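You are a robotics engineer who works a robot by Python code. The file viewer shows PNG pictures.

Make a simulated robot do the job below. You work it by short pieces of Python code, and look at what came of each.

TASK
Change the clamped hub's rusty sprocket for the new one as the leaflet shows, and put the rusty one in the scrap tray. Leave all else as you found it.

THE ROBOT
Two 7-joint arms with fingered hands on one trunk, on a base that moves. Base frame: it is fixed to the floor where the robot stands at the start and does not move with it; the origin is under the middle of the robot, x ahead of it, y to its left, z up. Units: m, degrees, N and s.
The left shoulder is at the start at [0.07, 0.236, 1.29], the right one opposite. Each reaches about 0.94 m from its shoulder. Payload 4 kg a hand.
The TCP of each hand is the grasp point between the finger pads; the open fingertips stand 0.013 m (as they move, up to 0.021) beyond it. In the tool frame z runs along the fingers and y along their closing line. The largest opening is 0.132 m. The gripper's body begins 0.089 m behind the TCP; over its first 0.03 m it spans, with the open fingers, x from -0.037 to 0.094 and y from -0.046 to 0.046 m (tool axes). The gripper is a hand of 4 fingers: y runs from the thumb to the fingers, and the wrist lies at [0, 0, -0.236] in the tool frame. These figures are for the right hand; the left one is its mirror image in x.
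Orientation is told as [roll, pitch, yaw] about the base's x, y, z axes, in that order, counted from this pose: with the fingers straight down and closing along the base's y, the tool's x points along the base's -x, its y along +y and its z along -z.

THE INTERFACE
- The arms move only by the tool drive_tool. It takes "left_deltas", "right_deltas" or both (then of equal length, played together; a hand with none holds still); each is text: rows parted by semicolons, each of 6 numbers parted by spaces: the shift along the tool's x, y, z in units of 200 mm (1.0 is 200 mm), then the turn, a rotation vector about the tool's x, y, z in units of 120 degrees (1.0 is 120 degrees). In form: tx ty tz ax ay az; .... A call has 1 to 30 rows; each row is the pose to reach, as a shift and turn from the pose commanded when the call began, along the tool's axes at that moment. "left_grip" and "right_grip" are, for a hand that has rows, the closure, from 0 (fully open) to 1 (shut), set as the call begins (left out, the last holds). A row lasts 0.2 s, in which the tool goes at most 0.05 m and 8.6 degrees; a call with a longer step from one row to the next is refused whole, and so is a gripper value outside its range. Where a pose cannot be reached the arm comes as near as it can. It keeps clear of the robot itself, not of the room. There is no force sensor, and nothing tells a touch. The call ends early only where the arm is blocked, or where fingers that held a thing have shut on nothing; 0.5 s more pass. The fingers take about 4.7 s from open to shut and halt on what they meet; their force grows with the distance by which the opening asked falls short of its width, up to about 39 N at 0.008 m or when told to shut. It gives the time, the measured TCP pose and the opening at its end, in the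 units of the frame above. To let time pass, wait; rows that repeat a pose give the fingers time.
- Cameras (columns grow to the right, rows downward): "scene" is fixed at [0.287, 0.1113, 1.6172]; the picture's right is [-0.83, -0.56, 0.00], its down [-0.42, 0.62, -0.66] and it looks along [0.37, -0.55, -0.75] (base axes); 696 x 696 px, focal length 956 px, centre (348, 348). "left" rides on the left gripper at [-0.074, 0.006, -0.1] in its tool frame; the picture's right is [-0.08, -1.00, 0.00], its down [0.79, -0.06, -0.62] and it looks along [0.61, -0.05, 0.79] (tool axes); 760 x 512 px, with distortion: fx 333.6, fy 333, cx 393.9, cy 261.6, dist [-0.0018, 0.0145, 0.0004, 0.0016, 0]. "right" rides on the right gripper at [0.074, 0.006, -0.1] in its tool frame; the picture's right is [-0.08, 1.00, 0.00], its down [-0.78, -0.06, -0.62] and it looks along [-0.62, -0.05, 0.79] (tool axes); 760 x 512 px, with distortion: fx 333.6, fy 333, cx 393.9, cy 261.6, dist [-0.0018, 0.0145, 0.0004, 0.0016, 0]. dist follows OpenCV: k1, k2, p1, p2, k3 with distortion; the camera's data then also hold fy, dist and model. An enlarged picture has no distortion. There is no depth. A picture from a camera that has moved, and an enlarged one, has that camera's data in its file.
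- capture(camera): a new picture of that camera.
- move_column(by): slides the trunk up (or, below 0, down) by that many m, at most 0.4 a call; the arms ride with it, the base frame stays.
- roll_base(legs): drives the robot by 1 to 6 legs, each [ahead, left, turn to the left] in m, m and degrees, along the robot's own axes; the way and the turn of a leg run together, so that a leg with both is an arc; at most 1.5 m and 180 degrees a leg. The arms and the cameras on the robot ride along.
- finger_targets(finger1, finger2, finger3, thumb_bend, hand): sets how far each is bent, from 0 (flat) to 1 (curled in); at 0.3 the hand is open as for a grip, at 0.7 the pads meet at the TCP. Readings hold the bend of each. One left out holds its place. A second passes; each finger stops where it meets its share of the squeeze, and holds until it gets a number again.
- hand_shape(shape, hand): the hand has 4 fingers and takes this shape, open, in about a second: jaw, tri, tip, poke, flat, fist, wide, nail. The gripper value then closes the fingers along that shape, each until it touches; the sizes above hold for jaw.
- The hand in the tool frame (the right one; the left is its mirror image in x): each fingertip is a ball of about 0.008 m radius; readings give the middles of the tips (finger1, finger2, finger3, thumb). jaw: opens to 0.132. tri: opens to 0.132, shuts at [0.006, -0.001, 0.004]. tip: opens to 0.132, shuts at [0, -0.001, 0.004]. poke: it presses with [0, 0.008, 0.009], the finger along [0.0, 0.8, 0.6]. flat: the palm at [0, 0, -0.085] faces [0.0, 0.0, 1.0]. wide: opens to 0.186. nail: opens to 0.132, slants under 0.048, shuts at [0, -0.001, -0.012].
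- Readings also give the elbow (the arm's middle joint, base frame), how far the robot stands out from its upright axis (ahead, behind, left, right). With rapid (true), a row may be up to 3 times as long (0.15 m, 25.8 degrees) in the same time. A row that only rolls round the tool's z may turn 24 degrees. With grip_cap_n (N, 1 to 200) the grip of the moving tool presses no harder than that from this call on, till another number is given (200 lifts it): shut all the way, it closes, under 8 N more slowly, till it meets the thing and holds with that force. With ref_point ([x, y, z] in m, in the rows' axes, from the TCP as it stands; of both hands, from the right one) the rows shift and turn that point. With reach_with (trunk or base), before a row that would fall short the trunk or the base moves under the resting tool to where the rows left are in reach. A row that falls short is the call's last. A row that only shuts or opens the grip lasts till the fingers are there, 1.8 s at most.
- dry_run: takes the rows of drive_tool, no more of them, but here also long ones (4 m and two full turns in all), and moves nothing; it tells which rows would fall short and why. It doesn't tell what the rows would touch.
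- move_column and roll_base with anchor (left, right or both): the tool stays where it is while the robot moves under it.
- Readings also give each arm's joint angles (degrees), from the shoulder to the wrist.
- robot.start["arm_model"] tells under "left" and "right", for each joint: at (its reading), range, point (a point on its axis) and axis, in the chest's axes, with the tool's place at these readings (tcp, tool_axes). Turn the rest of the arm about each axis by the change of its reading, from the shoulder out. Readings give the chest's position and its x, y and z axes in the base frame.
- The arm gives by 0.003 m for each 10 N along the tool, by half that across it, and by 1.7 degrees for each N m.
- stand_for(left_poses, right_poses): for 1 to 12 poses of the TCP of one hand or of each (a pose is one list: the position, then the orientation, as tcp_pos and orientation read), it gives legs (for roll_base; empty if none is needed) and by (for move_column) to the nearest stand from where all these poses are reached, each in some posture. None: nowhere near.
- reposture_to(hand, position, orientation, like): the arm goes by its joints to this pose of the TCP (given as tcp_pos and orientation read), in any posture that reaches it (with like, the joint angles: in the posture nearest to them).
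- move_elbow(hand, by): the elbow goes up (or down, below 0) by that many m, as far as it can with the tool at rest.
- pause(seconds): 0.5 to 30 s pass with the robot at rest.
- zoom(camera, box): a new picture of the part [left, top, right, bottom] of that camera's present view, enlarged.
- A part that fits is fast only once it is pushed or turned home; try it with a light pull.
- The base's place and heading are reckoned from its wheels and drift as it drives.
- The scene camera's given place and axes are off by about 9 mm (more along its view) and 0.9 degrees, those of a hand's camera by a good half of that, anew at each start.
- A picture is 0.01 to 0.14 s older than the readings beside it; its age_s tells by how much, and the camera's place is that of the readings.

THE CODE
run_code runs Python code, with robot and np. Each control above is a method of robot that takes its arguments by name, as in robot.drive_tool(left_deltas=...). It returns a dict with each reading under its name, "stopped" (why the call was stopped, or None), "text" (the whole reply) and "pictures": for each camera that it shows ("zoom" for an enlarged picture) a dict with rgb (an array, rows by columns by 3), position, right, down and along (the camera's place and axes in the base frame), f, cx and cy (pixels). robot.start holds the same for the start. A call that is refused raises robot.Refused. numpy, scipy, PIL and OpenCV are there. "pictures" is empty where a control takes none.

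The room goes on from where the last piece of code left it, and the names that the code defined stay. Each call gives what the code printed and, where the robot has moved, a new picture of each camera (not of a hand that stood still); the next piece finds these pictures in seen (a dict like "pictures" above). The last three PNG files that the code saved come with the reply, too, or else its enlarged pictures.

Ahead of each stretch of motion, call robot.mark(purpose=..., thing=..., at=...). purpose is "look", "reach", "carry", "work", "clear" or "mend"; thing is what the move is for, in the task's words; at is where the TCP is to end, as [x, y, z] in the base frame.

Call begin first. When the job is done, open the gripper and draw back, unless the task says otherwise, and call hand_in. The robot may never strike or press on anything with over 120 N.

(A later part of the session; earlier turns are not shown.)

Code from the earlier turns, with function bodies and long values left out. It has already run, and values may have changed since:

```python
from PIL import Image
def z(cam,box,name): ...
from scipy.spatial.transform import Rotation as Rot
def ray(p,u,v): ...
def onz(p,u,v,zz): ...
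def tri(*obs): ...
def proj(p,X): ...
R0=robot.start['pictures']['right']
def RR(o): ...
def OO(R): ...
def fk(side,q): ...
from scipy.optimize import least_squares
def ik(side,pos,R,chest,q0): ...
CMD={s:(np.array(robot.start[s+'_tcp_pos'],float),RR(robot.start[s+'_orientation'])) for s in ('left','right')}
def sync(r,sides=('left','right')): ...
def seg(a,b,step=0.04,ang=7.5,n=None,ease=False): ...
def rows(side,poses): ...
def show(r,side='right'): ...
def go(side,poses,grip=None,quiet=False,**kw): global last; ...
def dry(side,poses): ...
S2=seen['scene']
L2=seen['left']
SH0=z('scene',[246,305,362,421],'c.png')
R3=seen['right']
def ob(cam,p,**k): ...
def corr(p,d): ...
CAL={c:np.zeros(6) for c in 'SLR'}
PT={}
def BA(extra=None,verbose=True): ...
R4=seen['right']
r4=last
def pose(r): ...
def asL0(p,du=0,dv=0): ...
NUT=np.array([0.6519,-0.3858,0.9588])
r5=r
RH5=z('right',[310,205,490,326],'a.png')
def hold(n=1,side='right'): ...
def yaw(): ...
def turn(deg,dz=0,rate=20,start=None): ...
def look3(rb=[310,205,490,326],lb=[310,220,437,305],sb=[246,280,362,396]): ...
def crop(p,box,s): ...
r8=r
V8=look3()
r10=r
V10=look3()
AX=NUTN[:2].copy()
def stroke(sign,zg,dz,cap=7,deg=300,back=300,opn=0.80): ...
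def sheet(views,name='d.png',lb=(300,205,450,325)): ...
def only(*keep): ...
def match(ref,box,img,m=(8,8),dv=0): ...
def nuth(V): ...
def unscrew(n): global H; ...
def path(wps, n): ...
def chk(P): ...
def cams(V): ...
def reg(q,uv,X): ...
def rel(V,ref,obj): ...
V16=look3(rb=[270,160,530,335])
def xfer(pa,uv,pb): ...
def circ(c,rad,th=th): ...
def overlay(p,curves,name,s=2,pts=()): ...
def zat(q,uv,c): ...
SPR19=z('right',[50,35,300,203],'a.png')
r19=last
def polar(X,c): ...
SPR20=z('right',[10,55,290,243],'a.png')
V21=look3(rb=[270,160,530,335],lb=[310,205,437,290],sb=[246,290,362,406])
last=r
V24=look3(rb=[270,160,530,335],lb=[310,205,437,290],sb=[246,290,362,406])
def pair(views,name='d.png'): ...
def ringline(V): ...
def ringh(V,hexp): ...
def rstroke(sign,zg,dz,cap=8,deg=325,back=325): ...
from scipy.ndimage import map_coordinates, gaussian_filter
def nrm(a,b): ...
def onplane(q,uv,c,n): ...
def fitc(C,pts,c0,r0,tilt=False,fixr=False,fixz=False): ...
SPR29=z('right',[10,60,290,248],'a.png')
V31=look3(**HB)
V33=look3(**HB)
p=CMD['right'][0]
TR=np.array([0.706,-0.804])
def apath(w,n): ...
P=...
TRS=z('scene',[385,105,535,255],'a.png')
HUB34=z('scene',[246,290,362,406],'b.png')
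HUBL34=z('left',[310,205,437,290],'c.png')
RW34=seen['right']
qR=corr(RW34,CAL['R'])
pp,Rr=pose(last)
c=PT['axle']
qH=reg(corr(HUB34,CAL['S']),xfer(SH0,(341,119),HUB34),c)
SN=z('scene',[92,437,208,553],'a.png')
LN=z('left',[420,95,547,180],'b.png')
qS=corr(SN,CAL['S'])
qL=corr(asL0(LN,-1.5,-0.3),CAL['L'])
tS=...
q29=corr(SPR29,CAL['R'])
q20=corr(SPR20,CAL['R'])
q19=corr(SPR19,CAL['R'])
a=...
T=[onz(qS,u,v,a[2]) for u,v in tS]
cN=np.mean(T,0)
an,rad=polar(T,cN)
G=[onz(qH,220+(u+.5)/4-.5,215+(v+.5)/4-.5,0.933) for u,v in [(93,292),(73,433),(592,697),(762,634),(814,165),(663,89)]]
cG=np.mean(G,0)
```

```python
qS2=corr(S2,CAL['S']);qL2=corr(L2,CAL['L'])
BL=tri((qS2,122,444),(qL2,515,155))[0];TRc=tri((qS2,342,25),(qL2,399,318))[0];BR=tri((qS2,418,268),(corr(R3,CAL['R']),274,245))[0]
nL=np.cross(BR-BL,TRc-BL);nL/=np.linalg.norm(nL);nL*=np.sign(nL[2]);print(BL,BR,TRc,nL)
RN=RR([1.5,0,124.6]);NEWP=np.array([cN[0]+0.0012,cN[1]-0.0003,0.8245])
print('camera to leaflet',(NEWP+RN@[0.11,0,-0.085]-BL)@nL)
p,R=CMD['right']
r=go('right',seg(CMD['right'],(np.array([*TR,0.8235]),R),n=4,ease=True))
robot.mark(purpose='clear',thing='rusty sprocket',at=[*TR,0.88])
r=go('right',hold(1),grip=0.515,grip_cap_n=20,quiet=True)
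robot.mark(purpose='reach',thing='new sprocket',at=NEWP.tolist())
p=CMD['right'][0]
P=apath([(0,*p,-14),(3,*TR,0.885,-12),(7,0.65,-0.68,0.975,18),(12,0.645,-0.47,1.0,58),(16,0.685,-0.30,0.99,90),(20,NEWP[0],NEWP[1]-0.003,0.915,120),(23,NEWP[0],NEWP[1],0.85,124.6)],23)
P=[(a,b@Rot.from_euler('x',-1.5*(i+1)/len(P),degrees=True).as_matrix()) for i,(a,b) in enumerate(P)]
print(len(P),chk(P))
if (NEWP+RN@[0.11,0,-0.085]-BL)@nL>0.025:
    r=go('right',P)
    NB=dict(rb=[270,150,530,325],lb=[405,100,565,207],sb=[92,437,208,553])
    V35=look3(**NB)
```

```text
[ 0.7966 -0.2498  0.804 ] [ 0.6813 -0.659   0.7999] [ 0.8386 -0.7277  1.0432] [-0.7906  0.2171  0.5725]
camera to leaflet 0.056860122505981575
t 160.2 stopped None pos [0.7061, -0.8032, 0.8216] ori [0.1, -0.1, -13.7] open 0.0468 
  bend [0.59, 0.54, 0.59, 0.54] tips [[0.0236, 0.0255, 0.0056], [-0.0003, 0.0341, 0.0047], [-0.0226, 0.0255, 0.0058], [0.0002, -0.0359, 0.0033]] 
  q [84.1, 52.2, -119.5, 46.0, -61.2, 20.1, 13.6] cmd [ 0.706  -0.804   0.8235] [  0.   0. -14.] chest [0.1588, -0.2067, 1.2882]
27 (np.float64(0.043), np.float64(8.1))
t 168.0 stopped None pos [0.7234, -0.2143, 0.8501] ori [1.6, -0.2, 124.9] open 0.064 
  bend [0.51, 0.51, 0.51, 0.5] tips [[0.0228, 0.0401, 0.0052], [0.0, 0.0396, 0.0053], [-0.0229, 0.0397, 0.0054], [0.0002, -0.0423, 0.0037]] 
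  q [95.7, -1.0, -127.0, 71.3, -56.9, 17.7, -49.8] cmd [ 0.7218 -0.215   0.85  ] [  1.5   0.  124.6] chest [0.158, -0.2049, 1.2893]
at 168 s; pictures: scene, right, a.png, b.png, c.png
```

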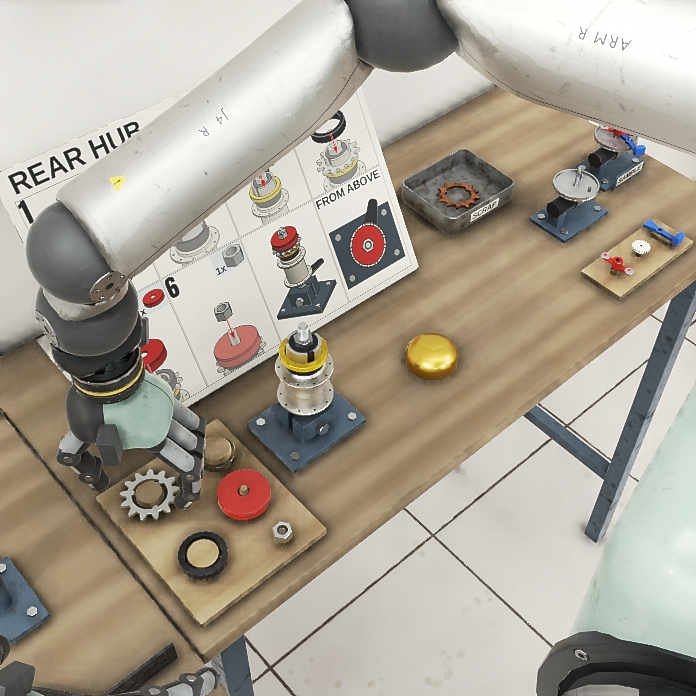

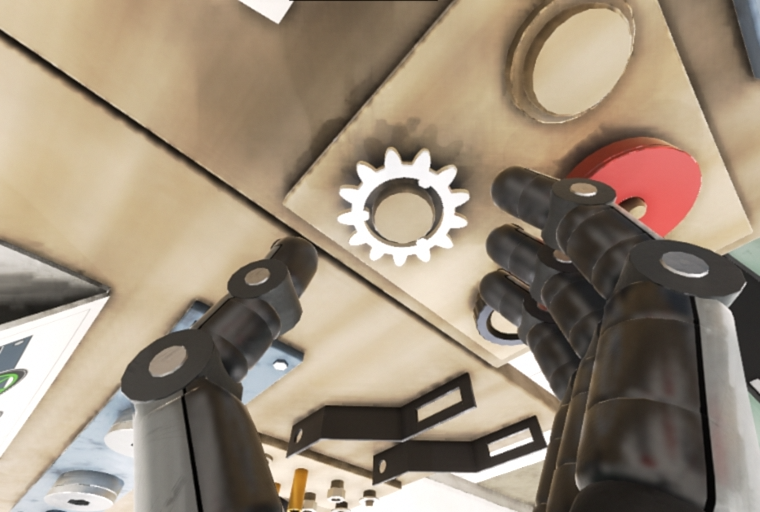

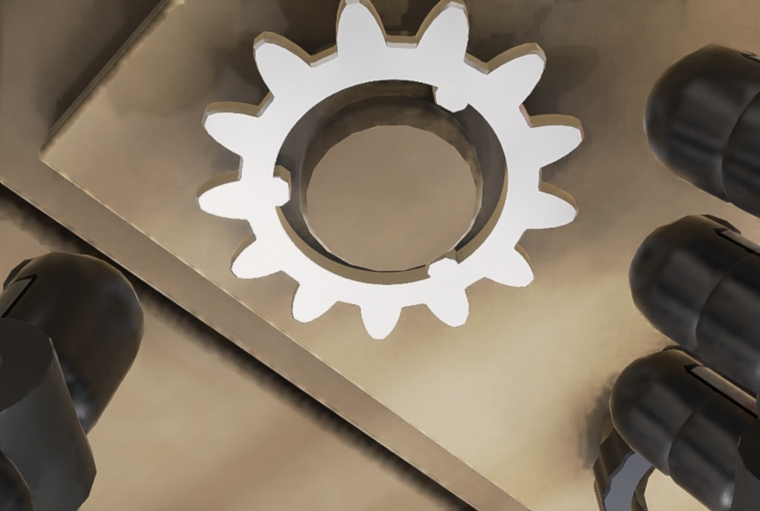

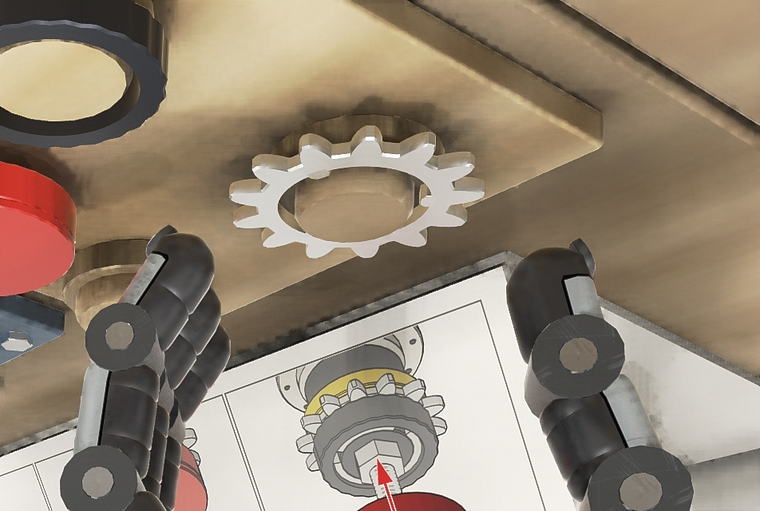

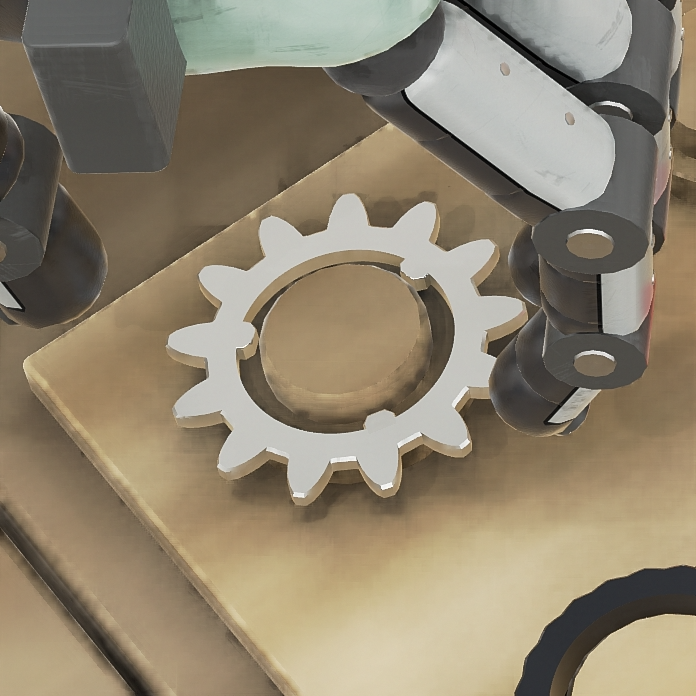

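```python
Ms=[]
for pic,rr in [(R0,robot.start),(R4,r4),(RH5,r5),(V8[0],r8),(V10[0],r10),(SPR19,r19),(V35[0],last)]:
    pp,Rr=pose(rr);Ms.append(np.stack([Rr.T@(pic['position']-pp),Rr.T@pic['right'],Rr.T@pic['down'],Rr.T@pic['along']]))
MT=np.mean(Ms,0);print(MT,np.std(Ms,0).max(1))
def tcam(p,ps=None):
    pp,Rr=ps or CMD['right'];q=dict(p)
    q['position']=pp+Rr@MT[0];q['right'],q['down'],q['along']=(Rr@MT[1:].T).T
    return corr(q,CAL['R'])
def edges(q,c,rad,n=(0,0),angs=None,w=0.0008,sign=0,thr=12):
    N=nrm(*n);e1=np.cross([0,1,0],N);e1/=np.linalg.norm(e1);e2=np.cross(N,e1)
    g=gaussian_filter(q['rgb'].astype(float),(0.7,0.7,0));out=[]
    for t in np.radians(angs):
        ds=np.linspace(-w,w,41);X=c+np.outer(rad+ds,np.cos(t)*e1+np.sin(t)*e2);uv=proj(q,X)
        if uv.min()<2 or uv[:,0].max()>g.shape[1]-3 or uv[:,1].max()>g.shape[0]-3: continue
        pr=map_coordinates(g[...,2],[uv[:,1],uv[:,0]],order=1)
        gr=np.gradient(pr)/np.linalg.norm(uv[1]-uv[0]);gr=gaussian_filter(gr,1.5);gr=np.abs(gr) if sign==0 else gr*sign
        i=gr.argmax()
        if gr[i]>thr and 1<i<39: out.append(uv[i])
    return out
def notabs(a0,half=15): return [a for a in range(0,360,4) if min((a-a0)%120,(a0-a)%120)>half]
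q=tcam(V35[0])
a=fitc([q],[[(392,79),(508,175),(385,284),(276,160),(280,222)]],cN,.01774,fixr=True)
a=fitc([q],[edges(q,a[:3],a[3],angs=notabs(31),sign=1)],a[:3],.01774,fixr=True)
C=cams(V35)
b=fitc(C[1:],[edges(k,cN,.01774,angs=notabs(31),sign=1,w=0.0015,thr=8) for k in C[1:]],cN,.01774)
print('thumb',tri((C[1],547,287),(C[2],48,268)),'f3',tri((C[1],181,267),(C[2],539,385)))
pp,Rr=CMD['right'];print([(pp+Rr@t) for t in np.array(last['right_fingertips'])])
```

```text
[[ 0.0735  0.0057 -0.1009]
 [-0.0775  0.997   0.0003]
 [-0.7847 -0.0609 -0.6168]
 [-0.615  -0.0481  0.7871]] [0.0009 0.0014 0.0018 0.0017]
  c [ 719.91 -216.46  819.79] r 17.74 tilt [-0.  0.] rms 0.06 5
  c [ 719.9  -216.38  819.71] r 17.74 tilt [-0.  0.] rms 0.03 66
  c [ 720.07 -214.36  821.28] r 17.77 tilt [ 0. -0.] rms 0.09 104
thumb (array([ 0.7546, -0.1877,  0.8458]), [0.0003866302331117682, 0.000386630233111927]) f3 (array([ 0.6756, -0.216 ,  0.8459]), [0.00017337296699250303, 0.0001733729669925375])
[array([ 0.7017, -0.2566,  0.8459]), array([ 0.6891, -0.2376,  0.8457]), array([ 0.6761, -0.2188,  0.8456]), array([ 0.7567, -0.1912,  0.8452])]
at 168 s; pictures: none, as the robot has not moved
```

```python
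for nm,V,zc,yw,pts in [('V21',V21,0.9357,122,[(246,268),(384,161),(523,262),(330,371),(470,356)]),('V24',V24,0.938,-75,[(243,258),(380,153),(518,252),(320,364),(440,362)])]:
    ps=(np.array([*AX,zc]),RR([0,0,yw]));q=tcam(V[0],ps)
    a=fitc([q],[pts],np.array([*AX,.9336]),.01777,fixr=True);print(nm,ps[1].T@(a[:3]-ps[0])*1000)
for nm,pic,zc,yw,uv,xy in [('V5',RH5,0.9588,-45.4,(387,229),NUT[:2]),('V8',V8[0],0.9608,134.6,(377,219),NUT[:2]),('V16',V16[0],0.962,125,(386.5,268.5),AX),('V21',V21[0],0.9357,122,(386,414),AX),('V24',V24[0],0.938,-75,(382,404),AX),('V31',V31[0],0.9282,122,(391,444),AX)]:
    ps=(np.array([*xy,zc]),RR([0,0,yw]));q=tcam(pic,ps);X=onz(q,*uv,0.9578);print(nm,X,ps[1].T@(X-ps[0])*1000)
ps=(np.array([*AX,0.9447]),RR([0,0,122]));q=tcam(V33[0],ps)
a=fitc([q],[[(246,225),(380,128),(516,225),(300,313),(480,303)]],np.array([*AX,.940]),.01774,fixr=True);print('rusty in hand',ps[1].T@(a[:3]-ps[0])*1000)
```

```text
c [ 651.25 -384.54  933.62] r 17.77 tilt [-0.  0.] rms 0.07 5
V21 [-0.9898  0.4066  2.078 ]
  c [ 652.08 -385.46  935.38] r 17.77 tilt [0. 0.] rms 0.09 5
V24 [-0.2794 -0.1129  2.6168]
V5 [ 0.6534 -0.3867  0.9578] [-1.7498  0.4399  1.    ]
V8 [ 0.6508 -0.384   0.9578] [-2.1027 -0.468   3.    ]
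V16 [ 0.6511 -0.3849  0.9578] [-0.7667  0.7088  4.2   ]
V21 [ 0.6513 -0.3845  0.9578] [ -0.9666   0.3314 -22.1   ]
V24 [ 0.6524 -0.3868  0.9578] [ -1.6822  -0.14   -19.8   ]
V31 [ 0.6504 -0.3837  0.9578] [ -2.116    0.6923 -29.6   ]
  c [ 650.19 -382.33  937.21] r 17.74 tilt [-0.  0.] rms 0.35 5
rusty in hand [-3.4259  0.134   7.4855]
at 168 s; pictures: none, as the robot has not moved
```

```python
MT[0]+=[0.0011,0,-0.0003]
p,R=CMD['right']
NEWG=(p+[-0.00074,-0.00245,-0.0251],R)
r=go('right',[(NEWG[0]+[0,0,h],R) for h in (0.017,0.008,0.003,0)],quiet=True)
V36=look3(**NB)
r=go('right',hold(1),grip=1.0,grip_cap_n=9)
V37=look3(**NB)
```

```text
t 171.1 stopped None pos [0.7222, -0.217, 0.825] ori [1.6, -0.2, 124.9] open 0.0469 
  bend [0.6, 0.55, 0.6, 0.54] tips [[0.0228, 0.0249, 0.0045], [-0.0001, 0.0326, 0.0056], [-0.0232, 0.0239, 0.0053], [-0.0001, -0.0365, 0.0039]] 
  q [92.9, -1.5, -128.2, 69.0, -55.5, 16.6, -50.7] cmd [ 0.7211 -0.2175  0.8249] [  1.5   0.  124.6] chest [0.1581, -0.2048, 1.2893]
at 171 s; pictures: scene, right, a.png, b.png, c.png
```

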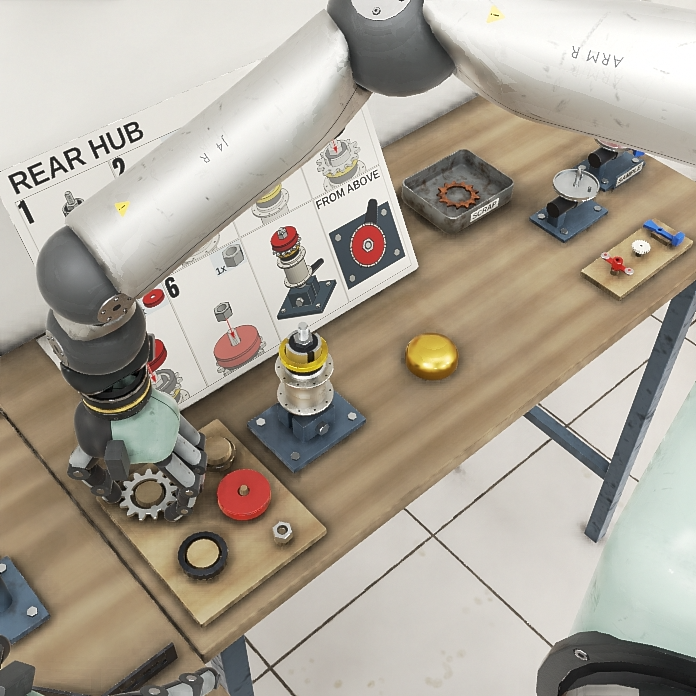

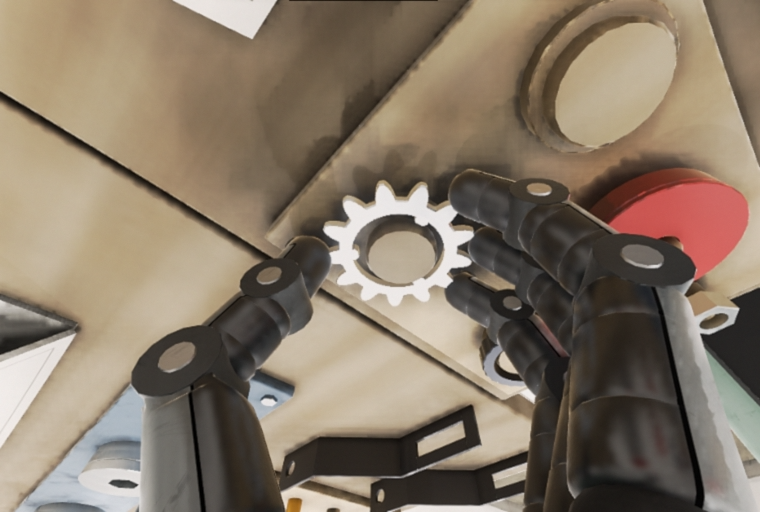

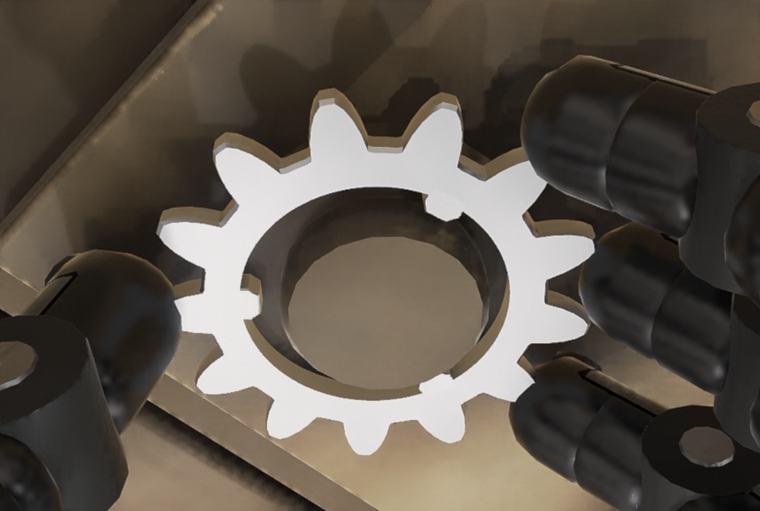

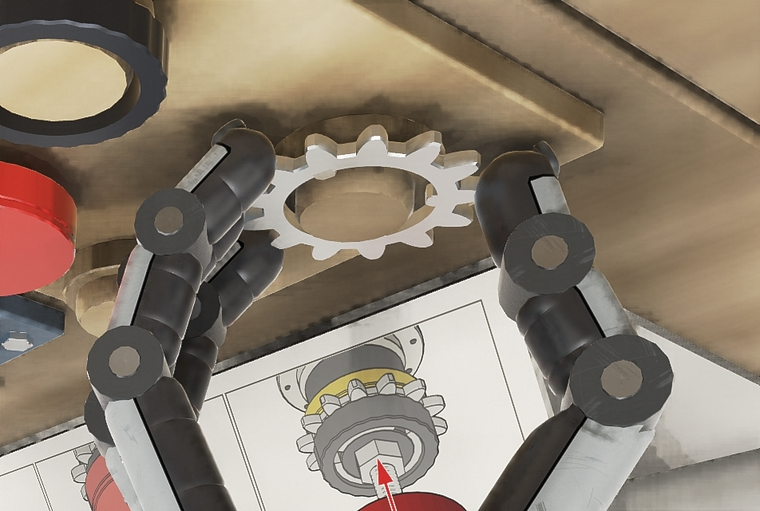

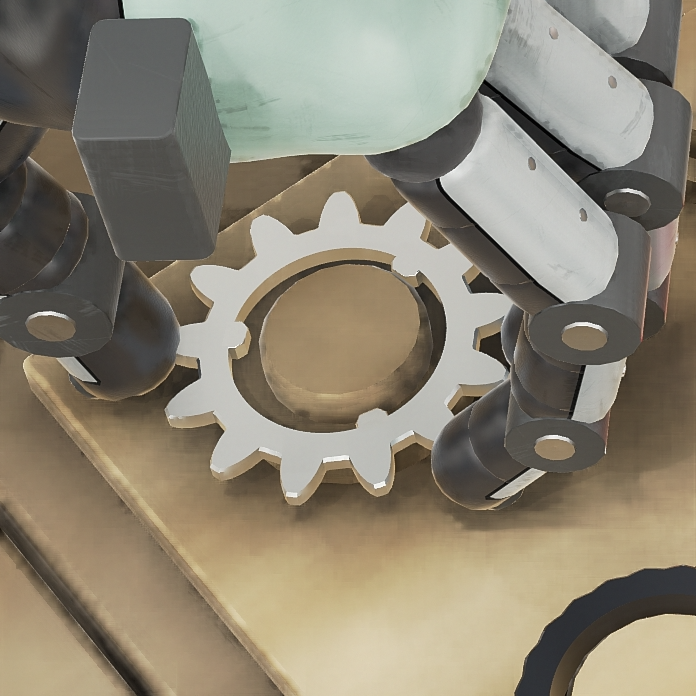

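```python
p,R=CMD['right']
HX=np.array([*AX,0])+R@[0,0.0006,0]
robot.mark(purpose='carry',thing='new sprocket',at=[HX[0],HX[1],0.9305])
P=apath([(0,*p,124.6),(2,p[0],p[1],0.84,124.6),(6,p[0]-0.012,p[1]-0.025,0.945,124.6),(9,0.675,-0.325,0.988,124.6),(12,HX[0],HX[1],0.984,124.6),(14,HX[0],HX[1],0.968,124.6),(17,HX[0],HX[1],0.947,124.6)],17)
P=[(a,R) for a,b in P]
r=go('right',P)
V38=look3(rb=[295,170,505,311],lb=[310,205,437,290],sb=[246,290,362,406])
```

```text
t 175.0 stopped None pos [0.6499, -0.3864, 0.9472] ori [1.4, -0.1, 124.9] open 0.0468 
  bend [0.6, 0.55, 0.6, 0.54] tips [[0.0228, 0.0249, 0.0045], [-0.0001, 0.0326, 0.0056], [-0.0232, 0.0239, 0.0053], [-0.0001, -0.0365, 0.0039]] 
  q [112.4, 30.8, -126.7, 108.8, -61.8, 11.4, -50.7] cmd [ 0.6516 -0.3855  0.947 ] [  1.5   0.  124.6] chest [0.1591, -0.2042, 1.2889]
at 175 s; pictures: scene, right, a.png, b.png, c.png
```

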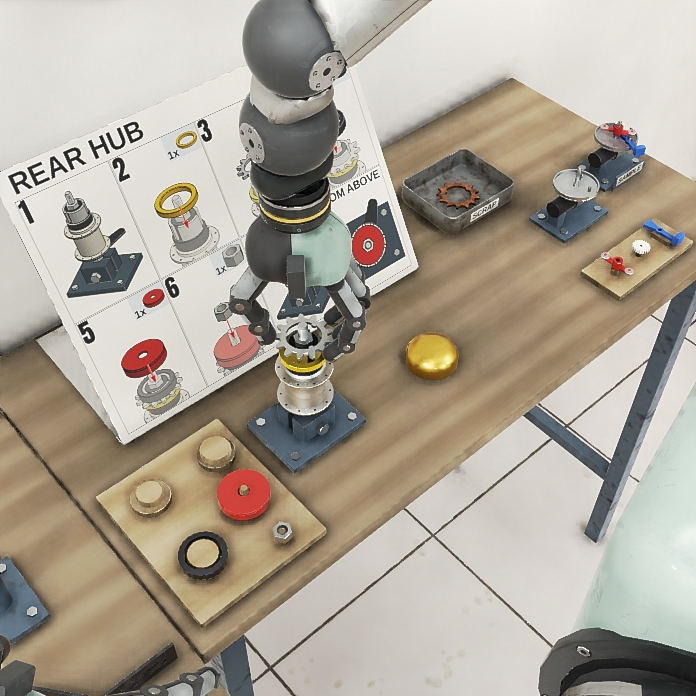

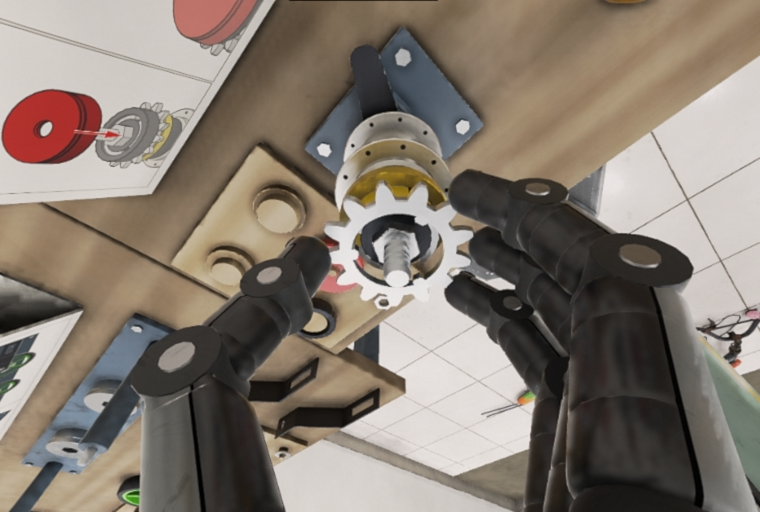

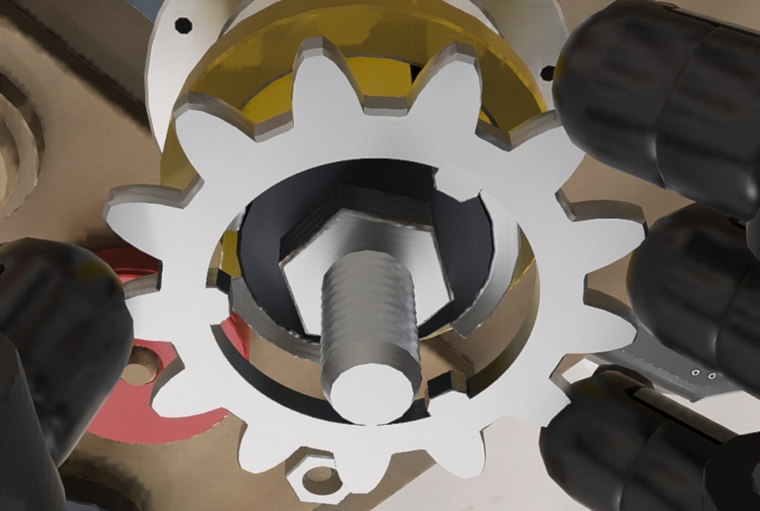

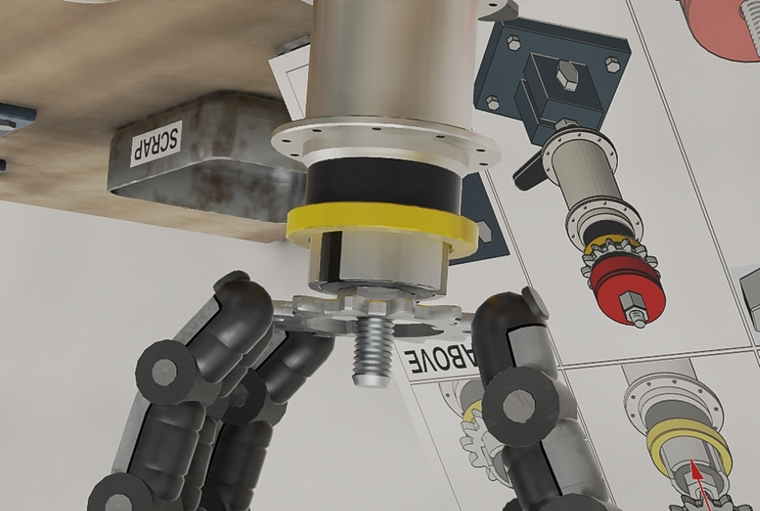

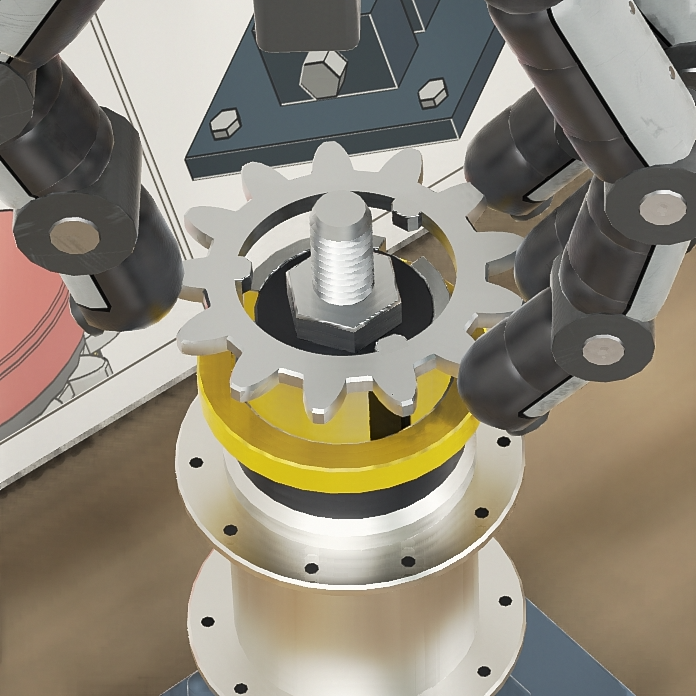

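```python
c=PT['axle']
def hubcams(V,uvR,uvL=None):
    qR=reg(tcam(V[0]),uvR,c)
    qS=reg(corr(V[2],CAL['S']),xfer(SH0,(340.7,118.7),V[2]),c)
    qL=corr(asL0(V[1],-1.5,-0.3),CAL['L'])
    if uvL: qL=reg(qL,uvL,c)
    return qR,qL,qS
qR,qL,qS=hubcams(V38,(372.5,394),(372,385.5))
a=fitc([qR,qS],[[(372,159),(539,275),(330,420),(207,275),(500,373)],[(345,191),(457,270),(340,354),(235,300),(260,225)]],c-[0,0,.016],.01774,tilt=True)
E=[edges(k,a[:3],a[3],n=a[4:],angs=notabs(31),sign=1,w=0.0005,thr=10) for k in (qR,qS)]
a=fitc([qR,qS],E,a[:3],a[3],tilt=True)
print('need',(c-a[:3])*1000)
N=nrm(*a[4:])
print('tabs R',polar(onplane(qR,[(206,288),(211,324),(438,167),(482,190),(430,417),(476,394)],a[:3],N),a))
print('tabs S',polar(onplane(qS,[(251,269),(390,336),(404,215)],a[:3],N),a))
print('L z',zat(qL,(371,324),c))
Image.fromarray(np.hstack([overlay(qR,[circ(a[:3],a[3]),circ([*c[:2],.9333],.01735),circ(c,.0039)],None)[200:1000,300:1200],overlay(qS,[circ(a[:3],a[3]),circ([*c[:2],.9333],.01735),circ(c,.0039)],None)[200:1000,300:1100]])).save('d.png')
```

```text
c [ 652.43 -384.91  942.98] r 17.58 tilt [0.4 0.8] rms 0.28 10
  c [ 652.41 -384.85  943.  ] r 17.71 tilt [-0.1  0.8] rms 0.08 127
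need [ 0.4489  0.0113 14.7862]
tabs R (array([ 22.8521,  38.7067, -80.7179, -97.5791, 142.0075, 161.9113]), array([17.5266, 17.4487, 17.761 , 17.5923, 17.8797, 17.6086]))
tabs S (array([ 32.1851, 153.5487, -91.9244]), array([15.2107, 15.5205, 15.3278]))
L z [ 0.6516 -0.3852  0.9424]
at 175 s; pictures: d.png
```

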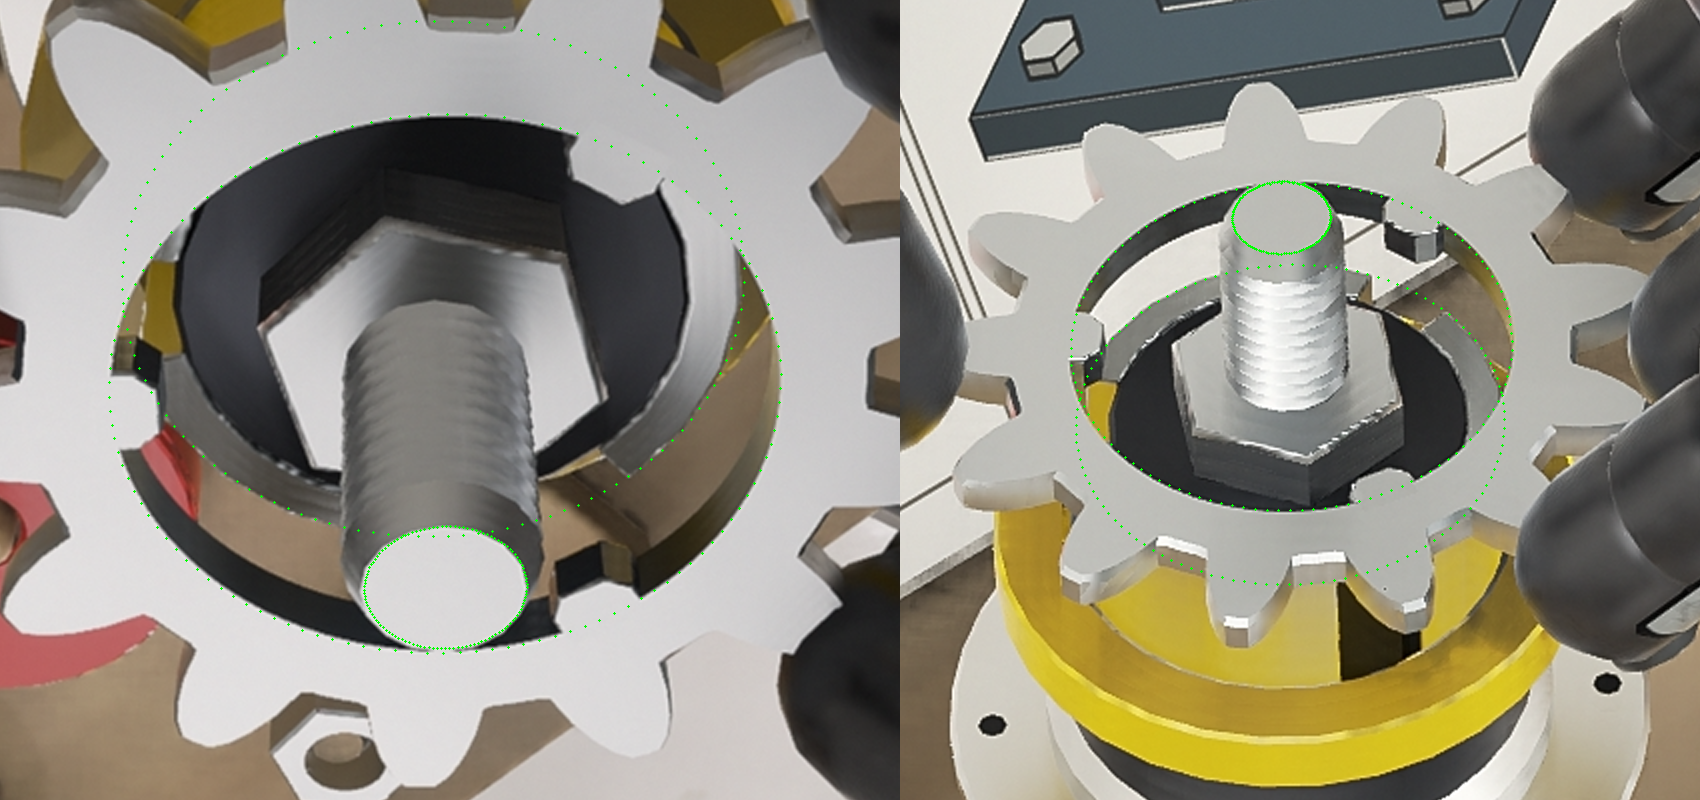

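```python
def axleR(V,guess):
    q=tcam(V[0]);X=onz(q,*guess,c[2])
    E=edges(q,X,0.0039,angs=range(0,360,8),sign=-1,w=0.0012,thr=6)
    P_=onplane(q,E,X,nrm(0,0));s=least_squares(lambda x:(np.linalg.norm(P_[:,:2]-x[:2],axis=1)-x[2])*1000,[*X[:2],.0039],loss='cauchy',f_scale=.08,x_scale=1e-3)
    return proj(q,[*s.x[:2],c[2]]),s.x[2]
def sprfit(V,c0,n0=(0,0)):
    g=proj(tcam(V[0]),c+AXB)
    uv,rad=axleR(V,g);uv,rad=axleR(V,uv);print('axle px',uv,rad)
    qR,qL,qS=hubcams(V,uv)
    a=np.r_[c0,.01772,n0]
    for w in (0.0012,0.0004):
        E=[edges(k,a[:3],a[3],n=a[4:],angs=notabs(31),sign=1,w=w,thr=10) for k in (qR,qS)]
        a=fitc([qR,qS],E,a[:3],a[3],tilt=True)
    print('need',(c-a[:3])*1000);return a,(qR,qL,qS)
AXB=onz(tcam(V38[0]),372.5,394,c[2])-c
p,R=CMD['right']
r=go('right',[(p+[0.0004,-0.0001,-h],R) for h in (0.003,0.0052)])
SB=dict(rb=[295,170,505,311],lb=[310,205,437,290],sb=[246,290,362,406])
V39=look3(**SB)
a,Q=sprfit(V39,np.array([*c[:2],0.9378]))
```

```text
t 175.6 stopped None pos [0.6523, -0.3868, 0.9417] ori [1.5, 0.1, 124.7] open 0.0468 
  bend [0.6, 0.55, 0.6, 0.54] tips [[0.0228, 0.0249, 0.0045], [-0.0001, 0.0326, 0.0056], [-0.0232, 0.0239, 0.0053], [-0.0001, -0.0365, 0.0039]] 
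  q [111.7, 30.6, -126.9, 108.2, -61.4, 10.9, -51.0] cmd [ 0.652  -0.3856  0.9418] [  1.5   0.  124.6] chest [0.1592, -0.2041, 1.2889]
axle px [381.3984 446.6188] 0.004017844023815598
  c [ 653.54 -385.35  937.65] r 17.55 tilt [-0.2  1.3] rms 0.49 83
  c [ 653.67 -385.6   937.31] r 17.64 tilt [0.  0.9] rms 0.09 79
need [-0.8111  0.7584 20.4715]
at 176 s; pictures: scene, right, a.png, b.png, c.png
```

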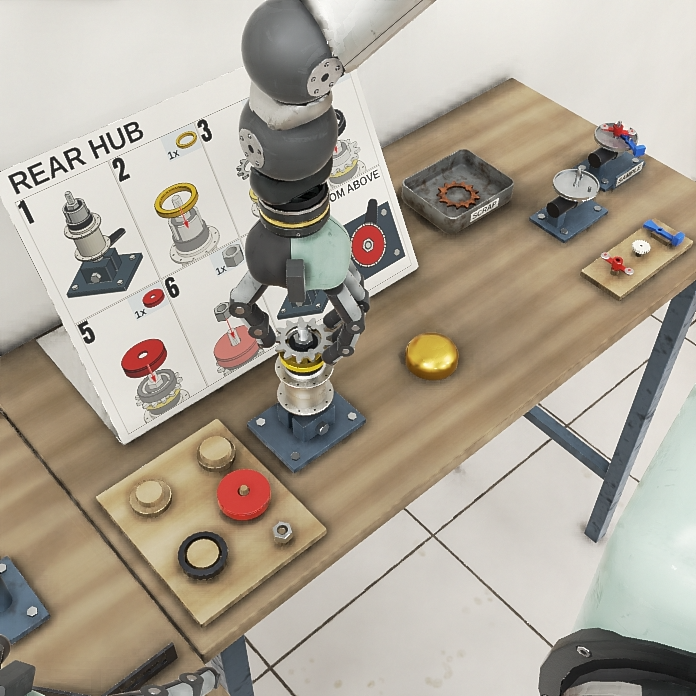

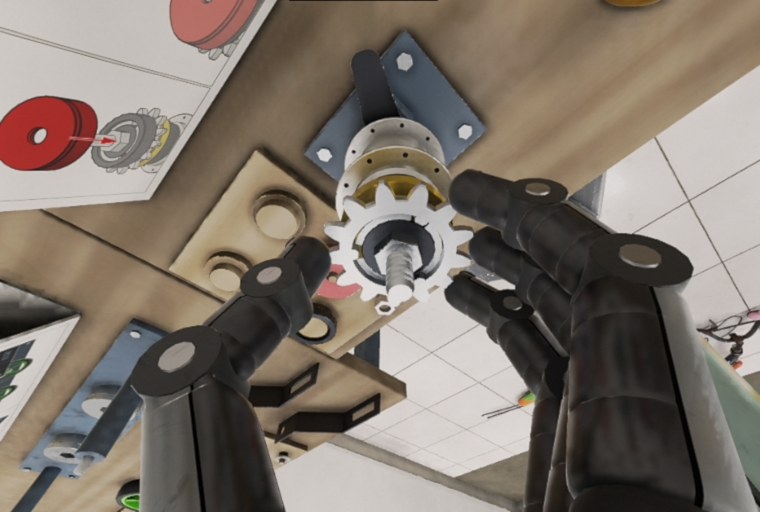

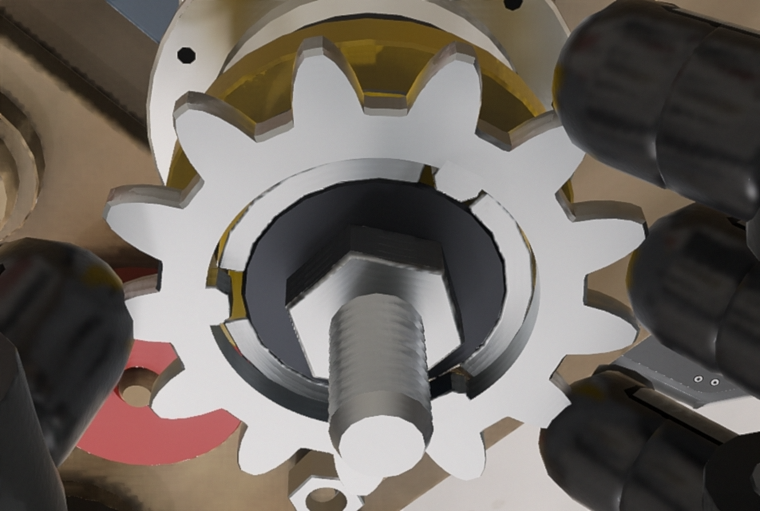

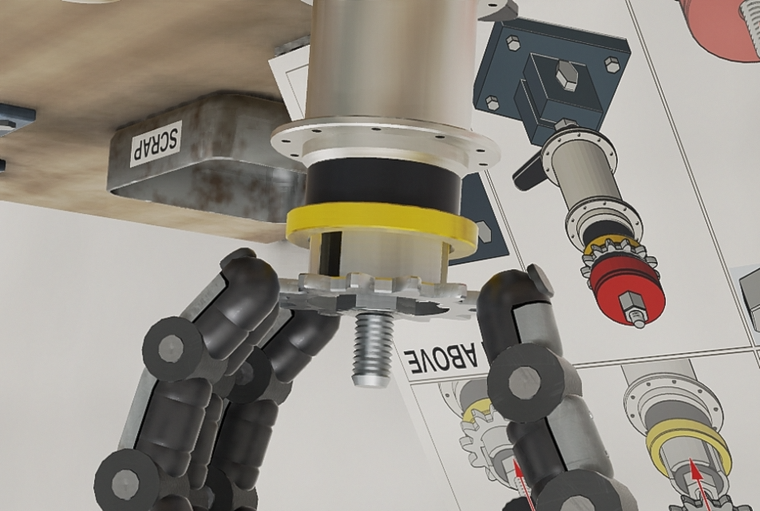

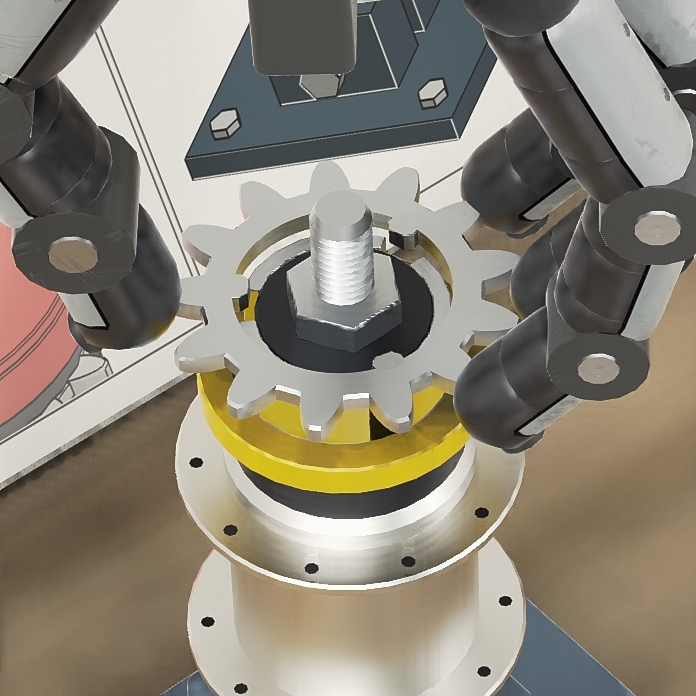

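```python
p,R=CMD['right']
r=go('right',[(p+[-0.0006,0.0005,-0.0003],R)])
V40=look3(**SB)
a,Q=sprfit(V40,np.array([*c[:2],0.937]),a[4:])
```

```text
t 176.2 stopped None pos [0.6515, -0.3849, 0.9416] ori [1.5, 0.1, 124.7] open 0.0468 
  bend [0.6, 0.55, 0.6, 0.54] tips [[0.0228, 0.0249, 0.0045], [-0.0001, 0.0326, 0.0056], [-0.0232, 0.0239, 0.0053], [-0.0001, -0.0365, 0.0039]] 
  q [111.6, 30.5, -126.8, 108.2, -61.4, 10.8, -50.8] cmd [ 0.6514 -0.3851  0.9415] [  1.5   0.  124.6] chest [0.1591, -0.2041, 1.2889]
axle px [384.7299 438.8868] 0.00400766456884546
  c [ 653.46 -384.57  937.01] r 17.55 tilt [ 0.9 -0.1] rms 0.24 77
  c [ 653.45 -384.54  936.98] r 17.52 tilt [ 0.9 -0.1] rms 0.11 76
need [-0.591  -0.3006 20.7996]
at 176 s; pictures: scene, a.png, b.png, c.png
```

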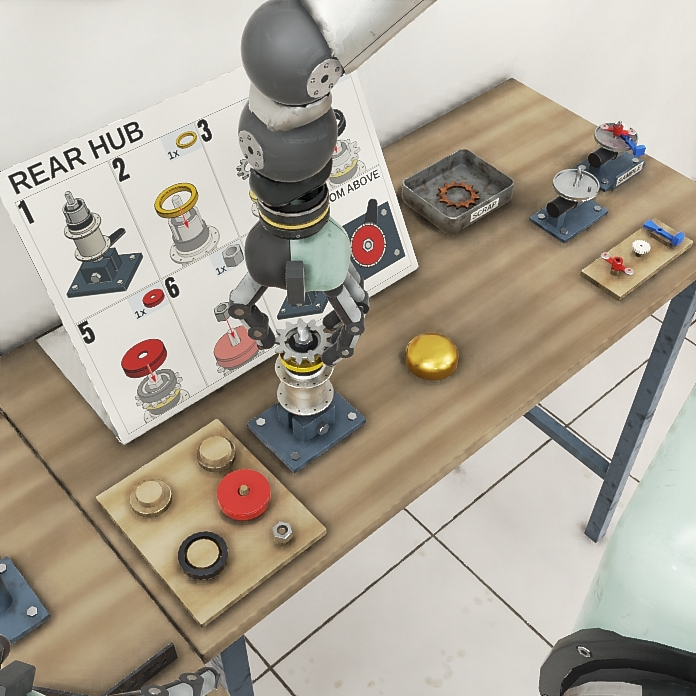

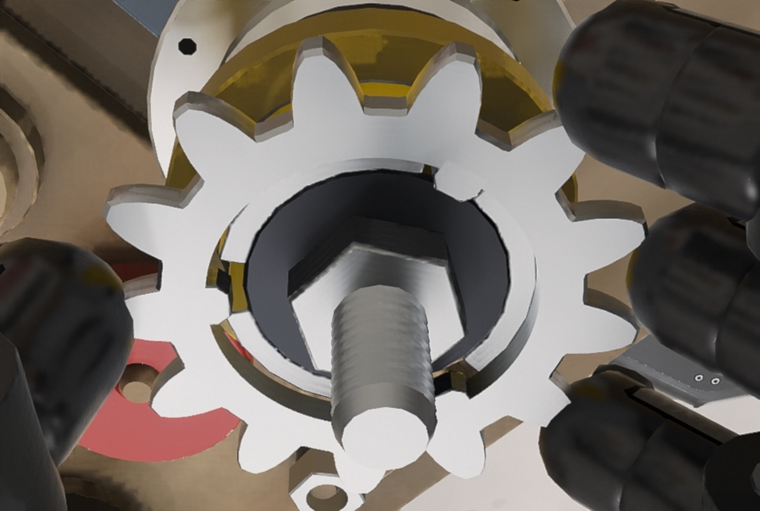

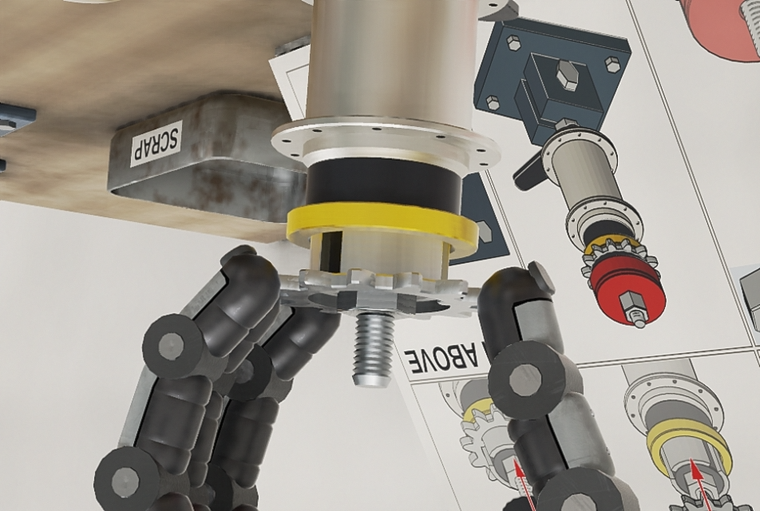

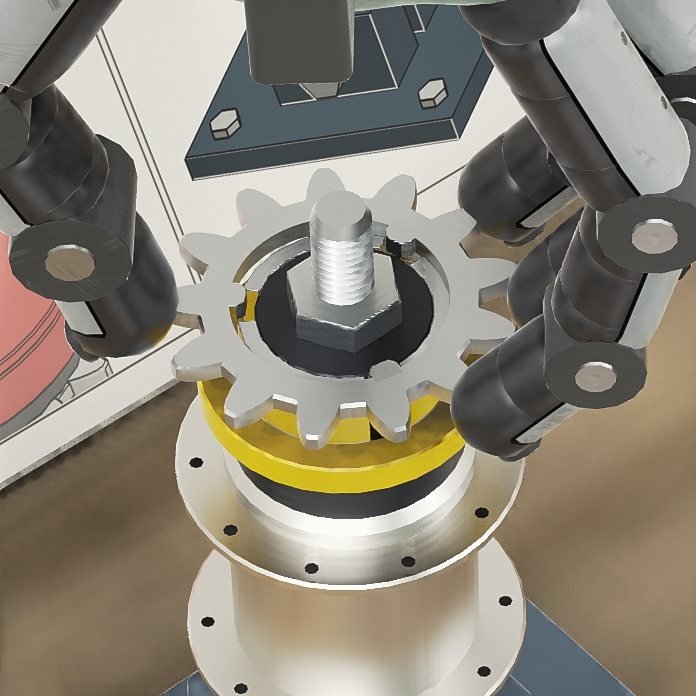

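```python
def track(V):
    # sprocket is fixed in the hand: use axle in hand view + teeth shift in scene view, against V38
    g=proj(tcam(V[0]),c+AXB);uv,rad=axleR(V,g);uv,rad=axleR(V,uv)
    qR,qL,qS=hubcams(V,uv)
    dv=int((0.947-CMD['right'][0][2])*4300)
    m=match(V38[2]['rgb'],(45,205,105,265),V[2]['rgb'],m=(14,22),dv=dv)
    m2=match(V38[2]['rgb'],(575,325,635,380),V[2]['rgb'],m=(14,22),dv=dv)
    m3=match(V38[2]['rgb'],(230,362,440,402),V[2]['rgb'],m=(14,22),dv=dv)
    X,e=tri((qR,*UVR38),(qS,UVS38[0]+m3[0],UVS38[1]+m3[1]))
    print(np.round(m,2),np.round(m2,2),np.round(m3,2),'centre',(X*1000).round(2),np.round(e,5),'need',((c-X)*1000).round(2))
Q38=hubcams(V38,(372.5,394));X38=np.array([.65241,-.38485,.943]);UVR38=proj(Q38[0],X38);UVS38=proj(Q38[2],X38)
track(V40)
p,R=CMD['right']
r=go('right',[(p+[-0.0005,-0.00035,0],R)])
V41=look3(**SB)
track(V41)
```

```text
[-4.8  27.28  0.95] [-7.79 27.01  0.97] [-6.15 26.07  0.83] centre [ 653.44 -384.47  936.4 ] [0.0001 0.0001] need [-0.57 -0.37 21.38]
t 176.6 stopped None pos [0.651, -0.385, 0.9418] ori [1.4, 0.0, 124.9] open 0.0468 
  bend [0.6, 0.55, 0.6, 0.54] tips [[0.0228, 0.0249, 0.0045], [-0.0001, 0.0326, 0.0056], [-0.0232, 0.0239, 0.0053], [-0.0001, -0.0365, 0.0039]] 
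  q [111.7, 30.6, -126.8, 108.4, -61.4, 10.8, -50.8] cmd [ 0.6509 -0.3855  0.9415] [  1.5   0.  124.6] chest [0.1591, -0.2041, 1.2889]
[-2.19 27.91  0.97] [-5.26 27.59  0.95] [-3.79 26.83  0.83] centre [ 653.   -384.49  936.48] [0.0001 0.0001] need [-0.14 -0.36 21.3 ]
at 177 s; pictures: scene, a.png, b.png, c.png
```

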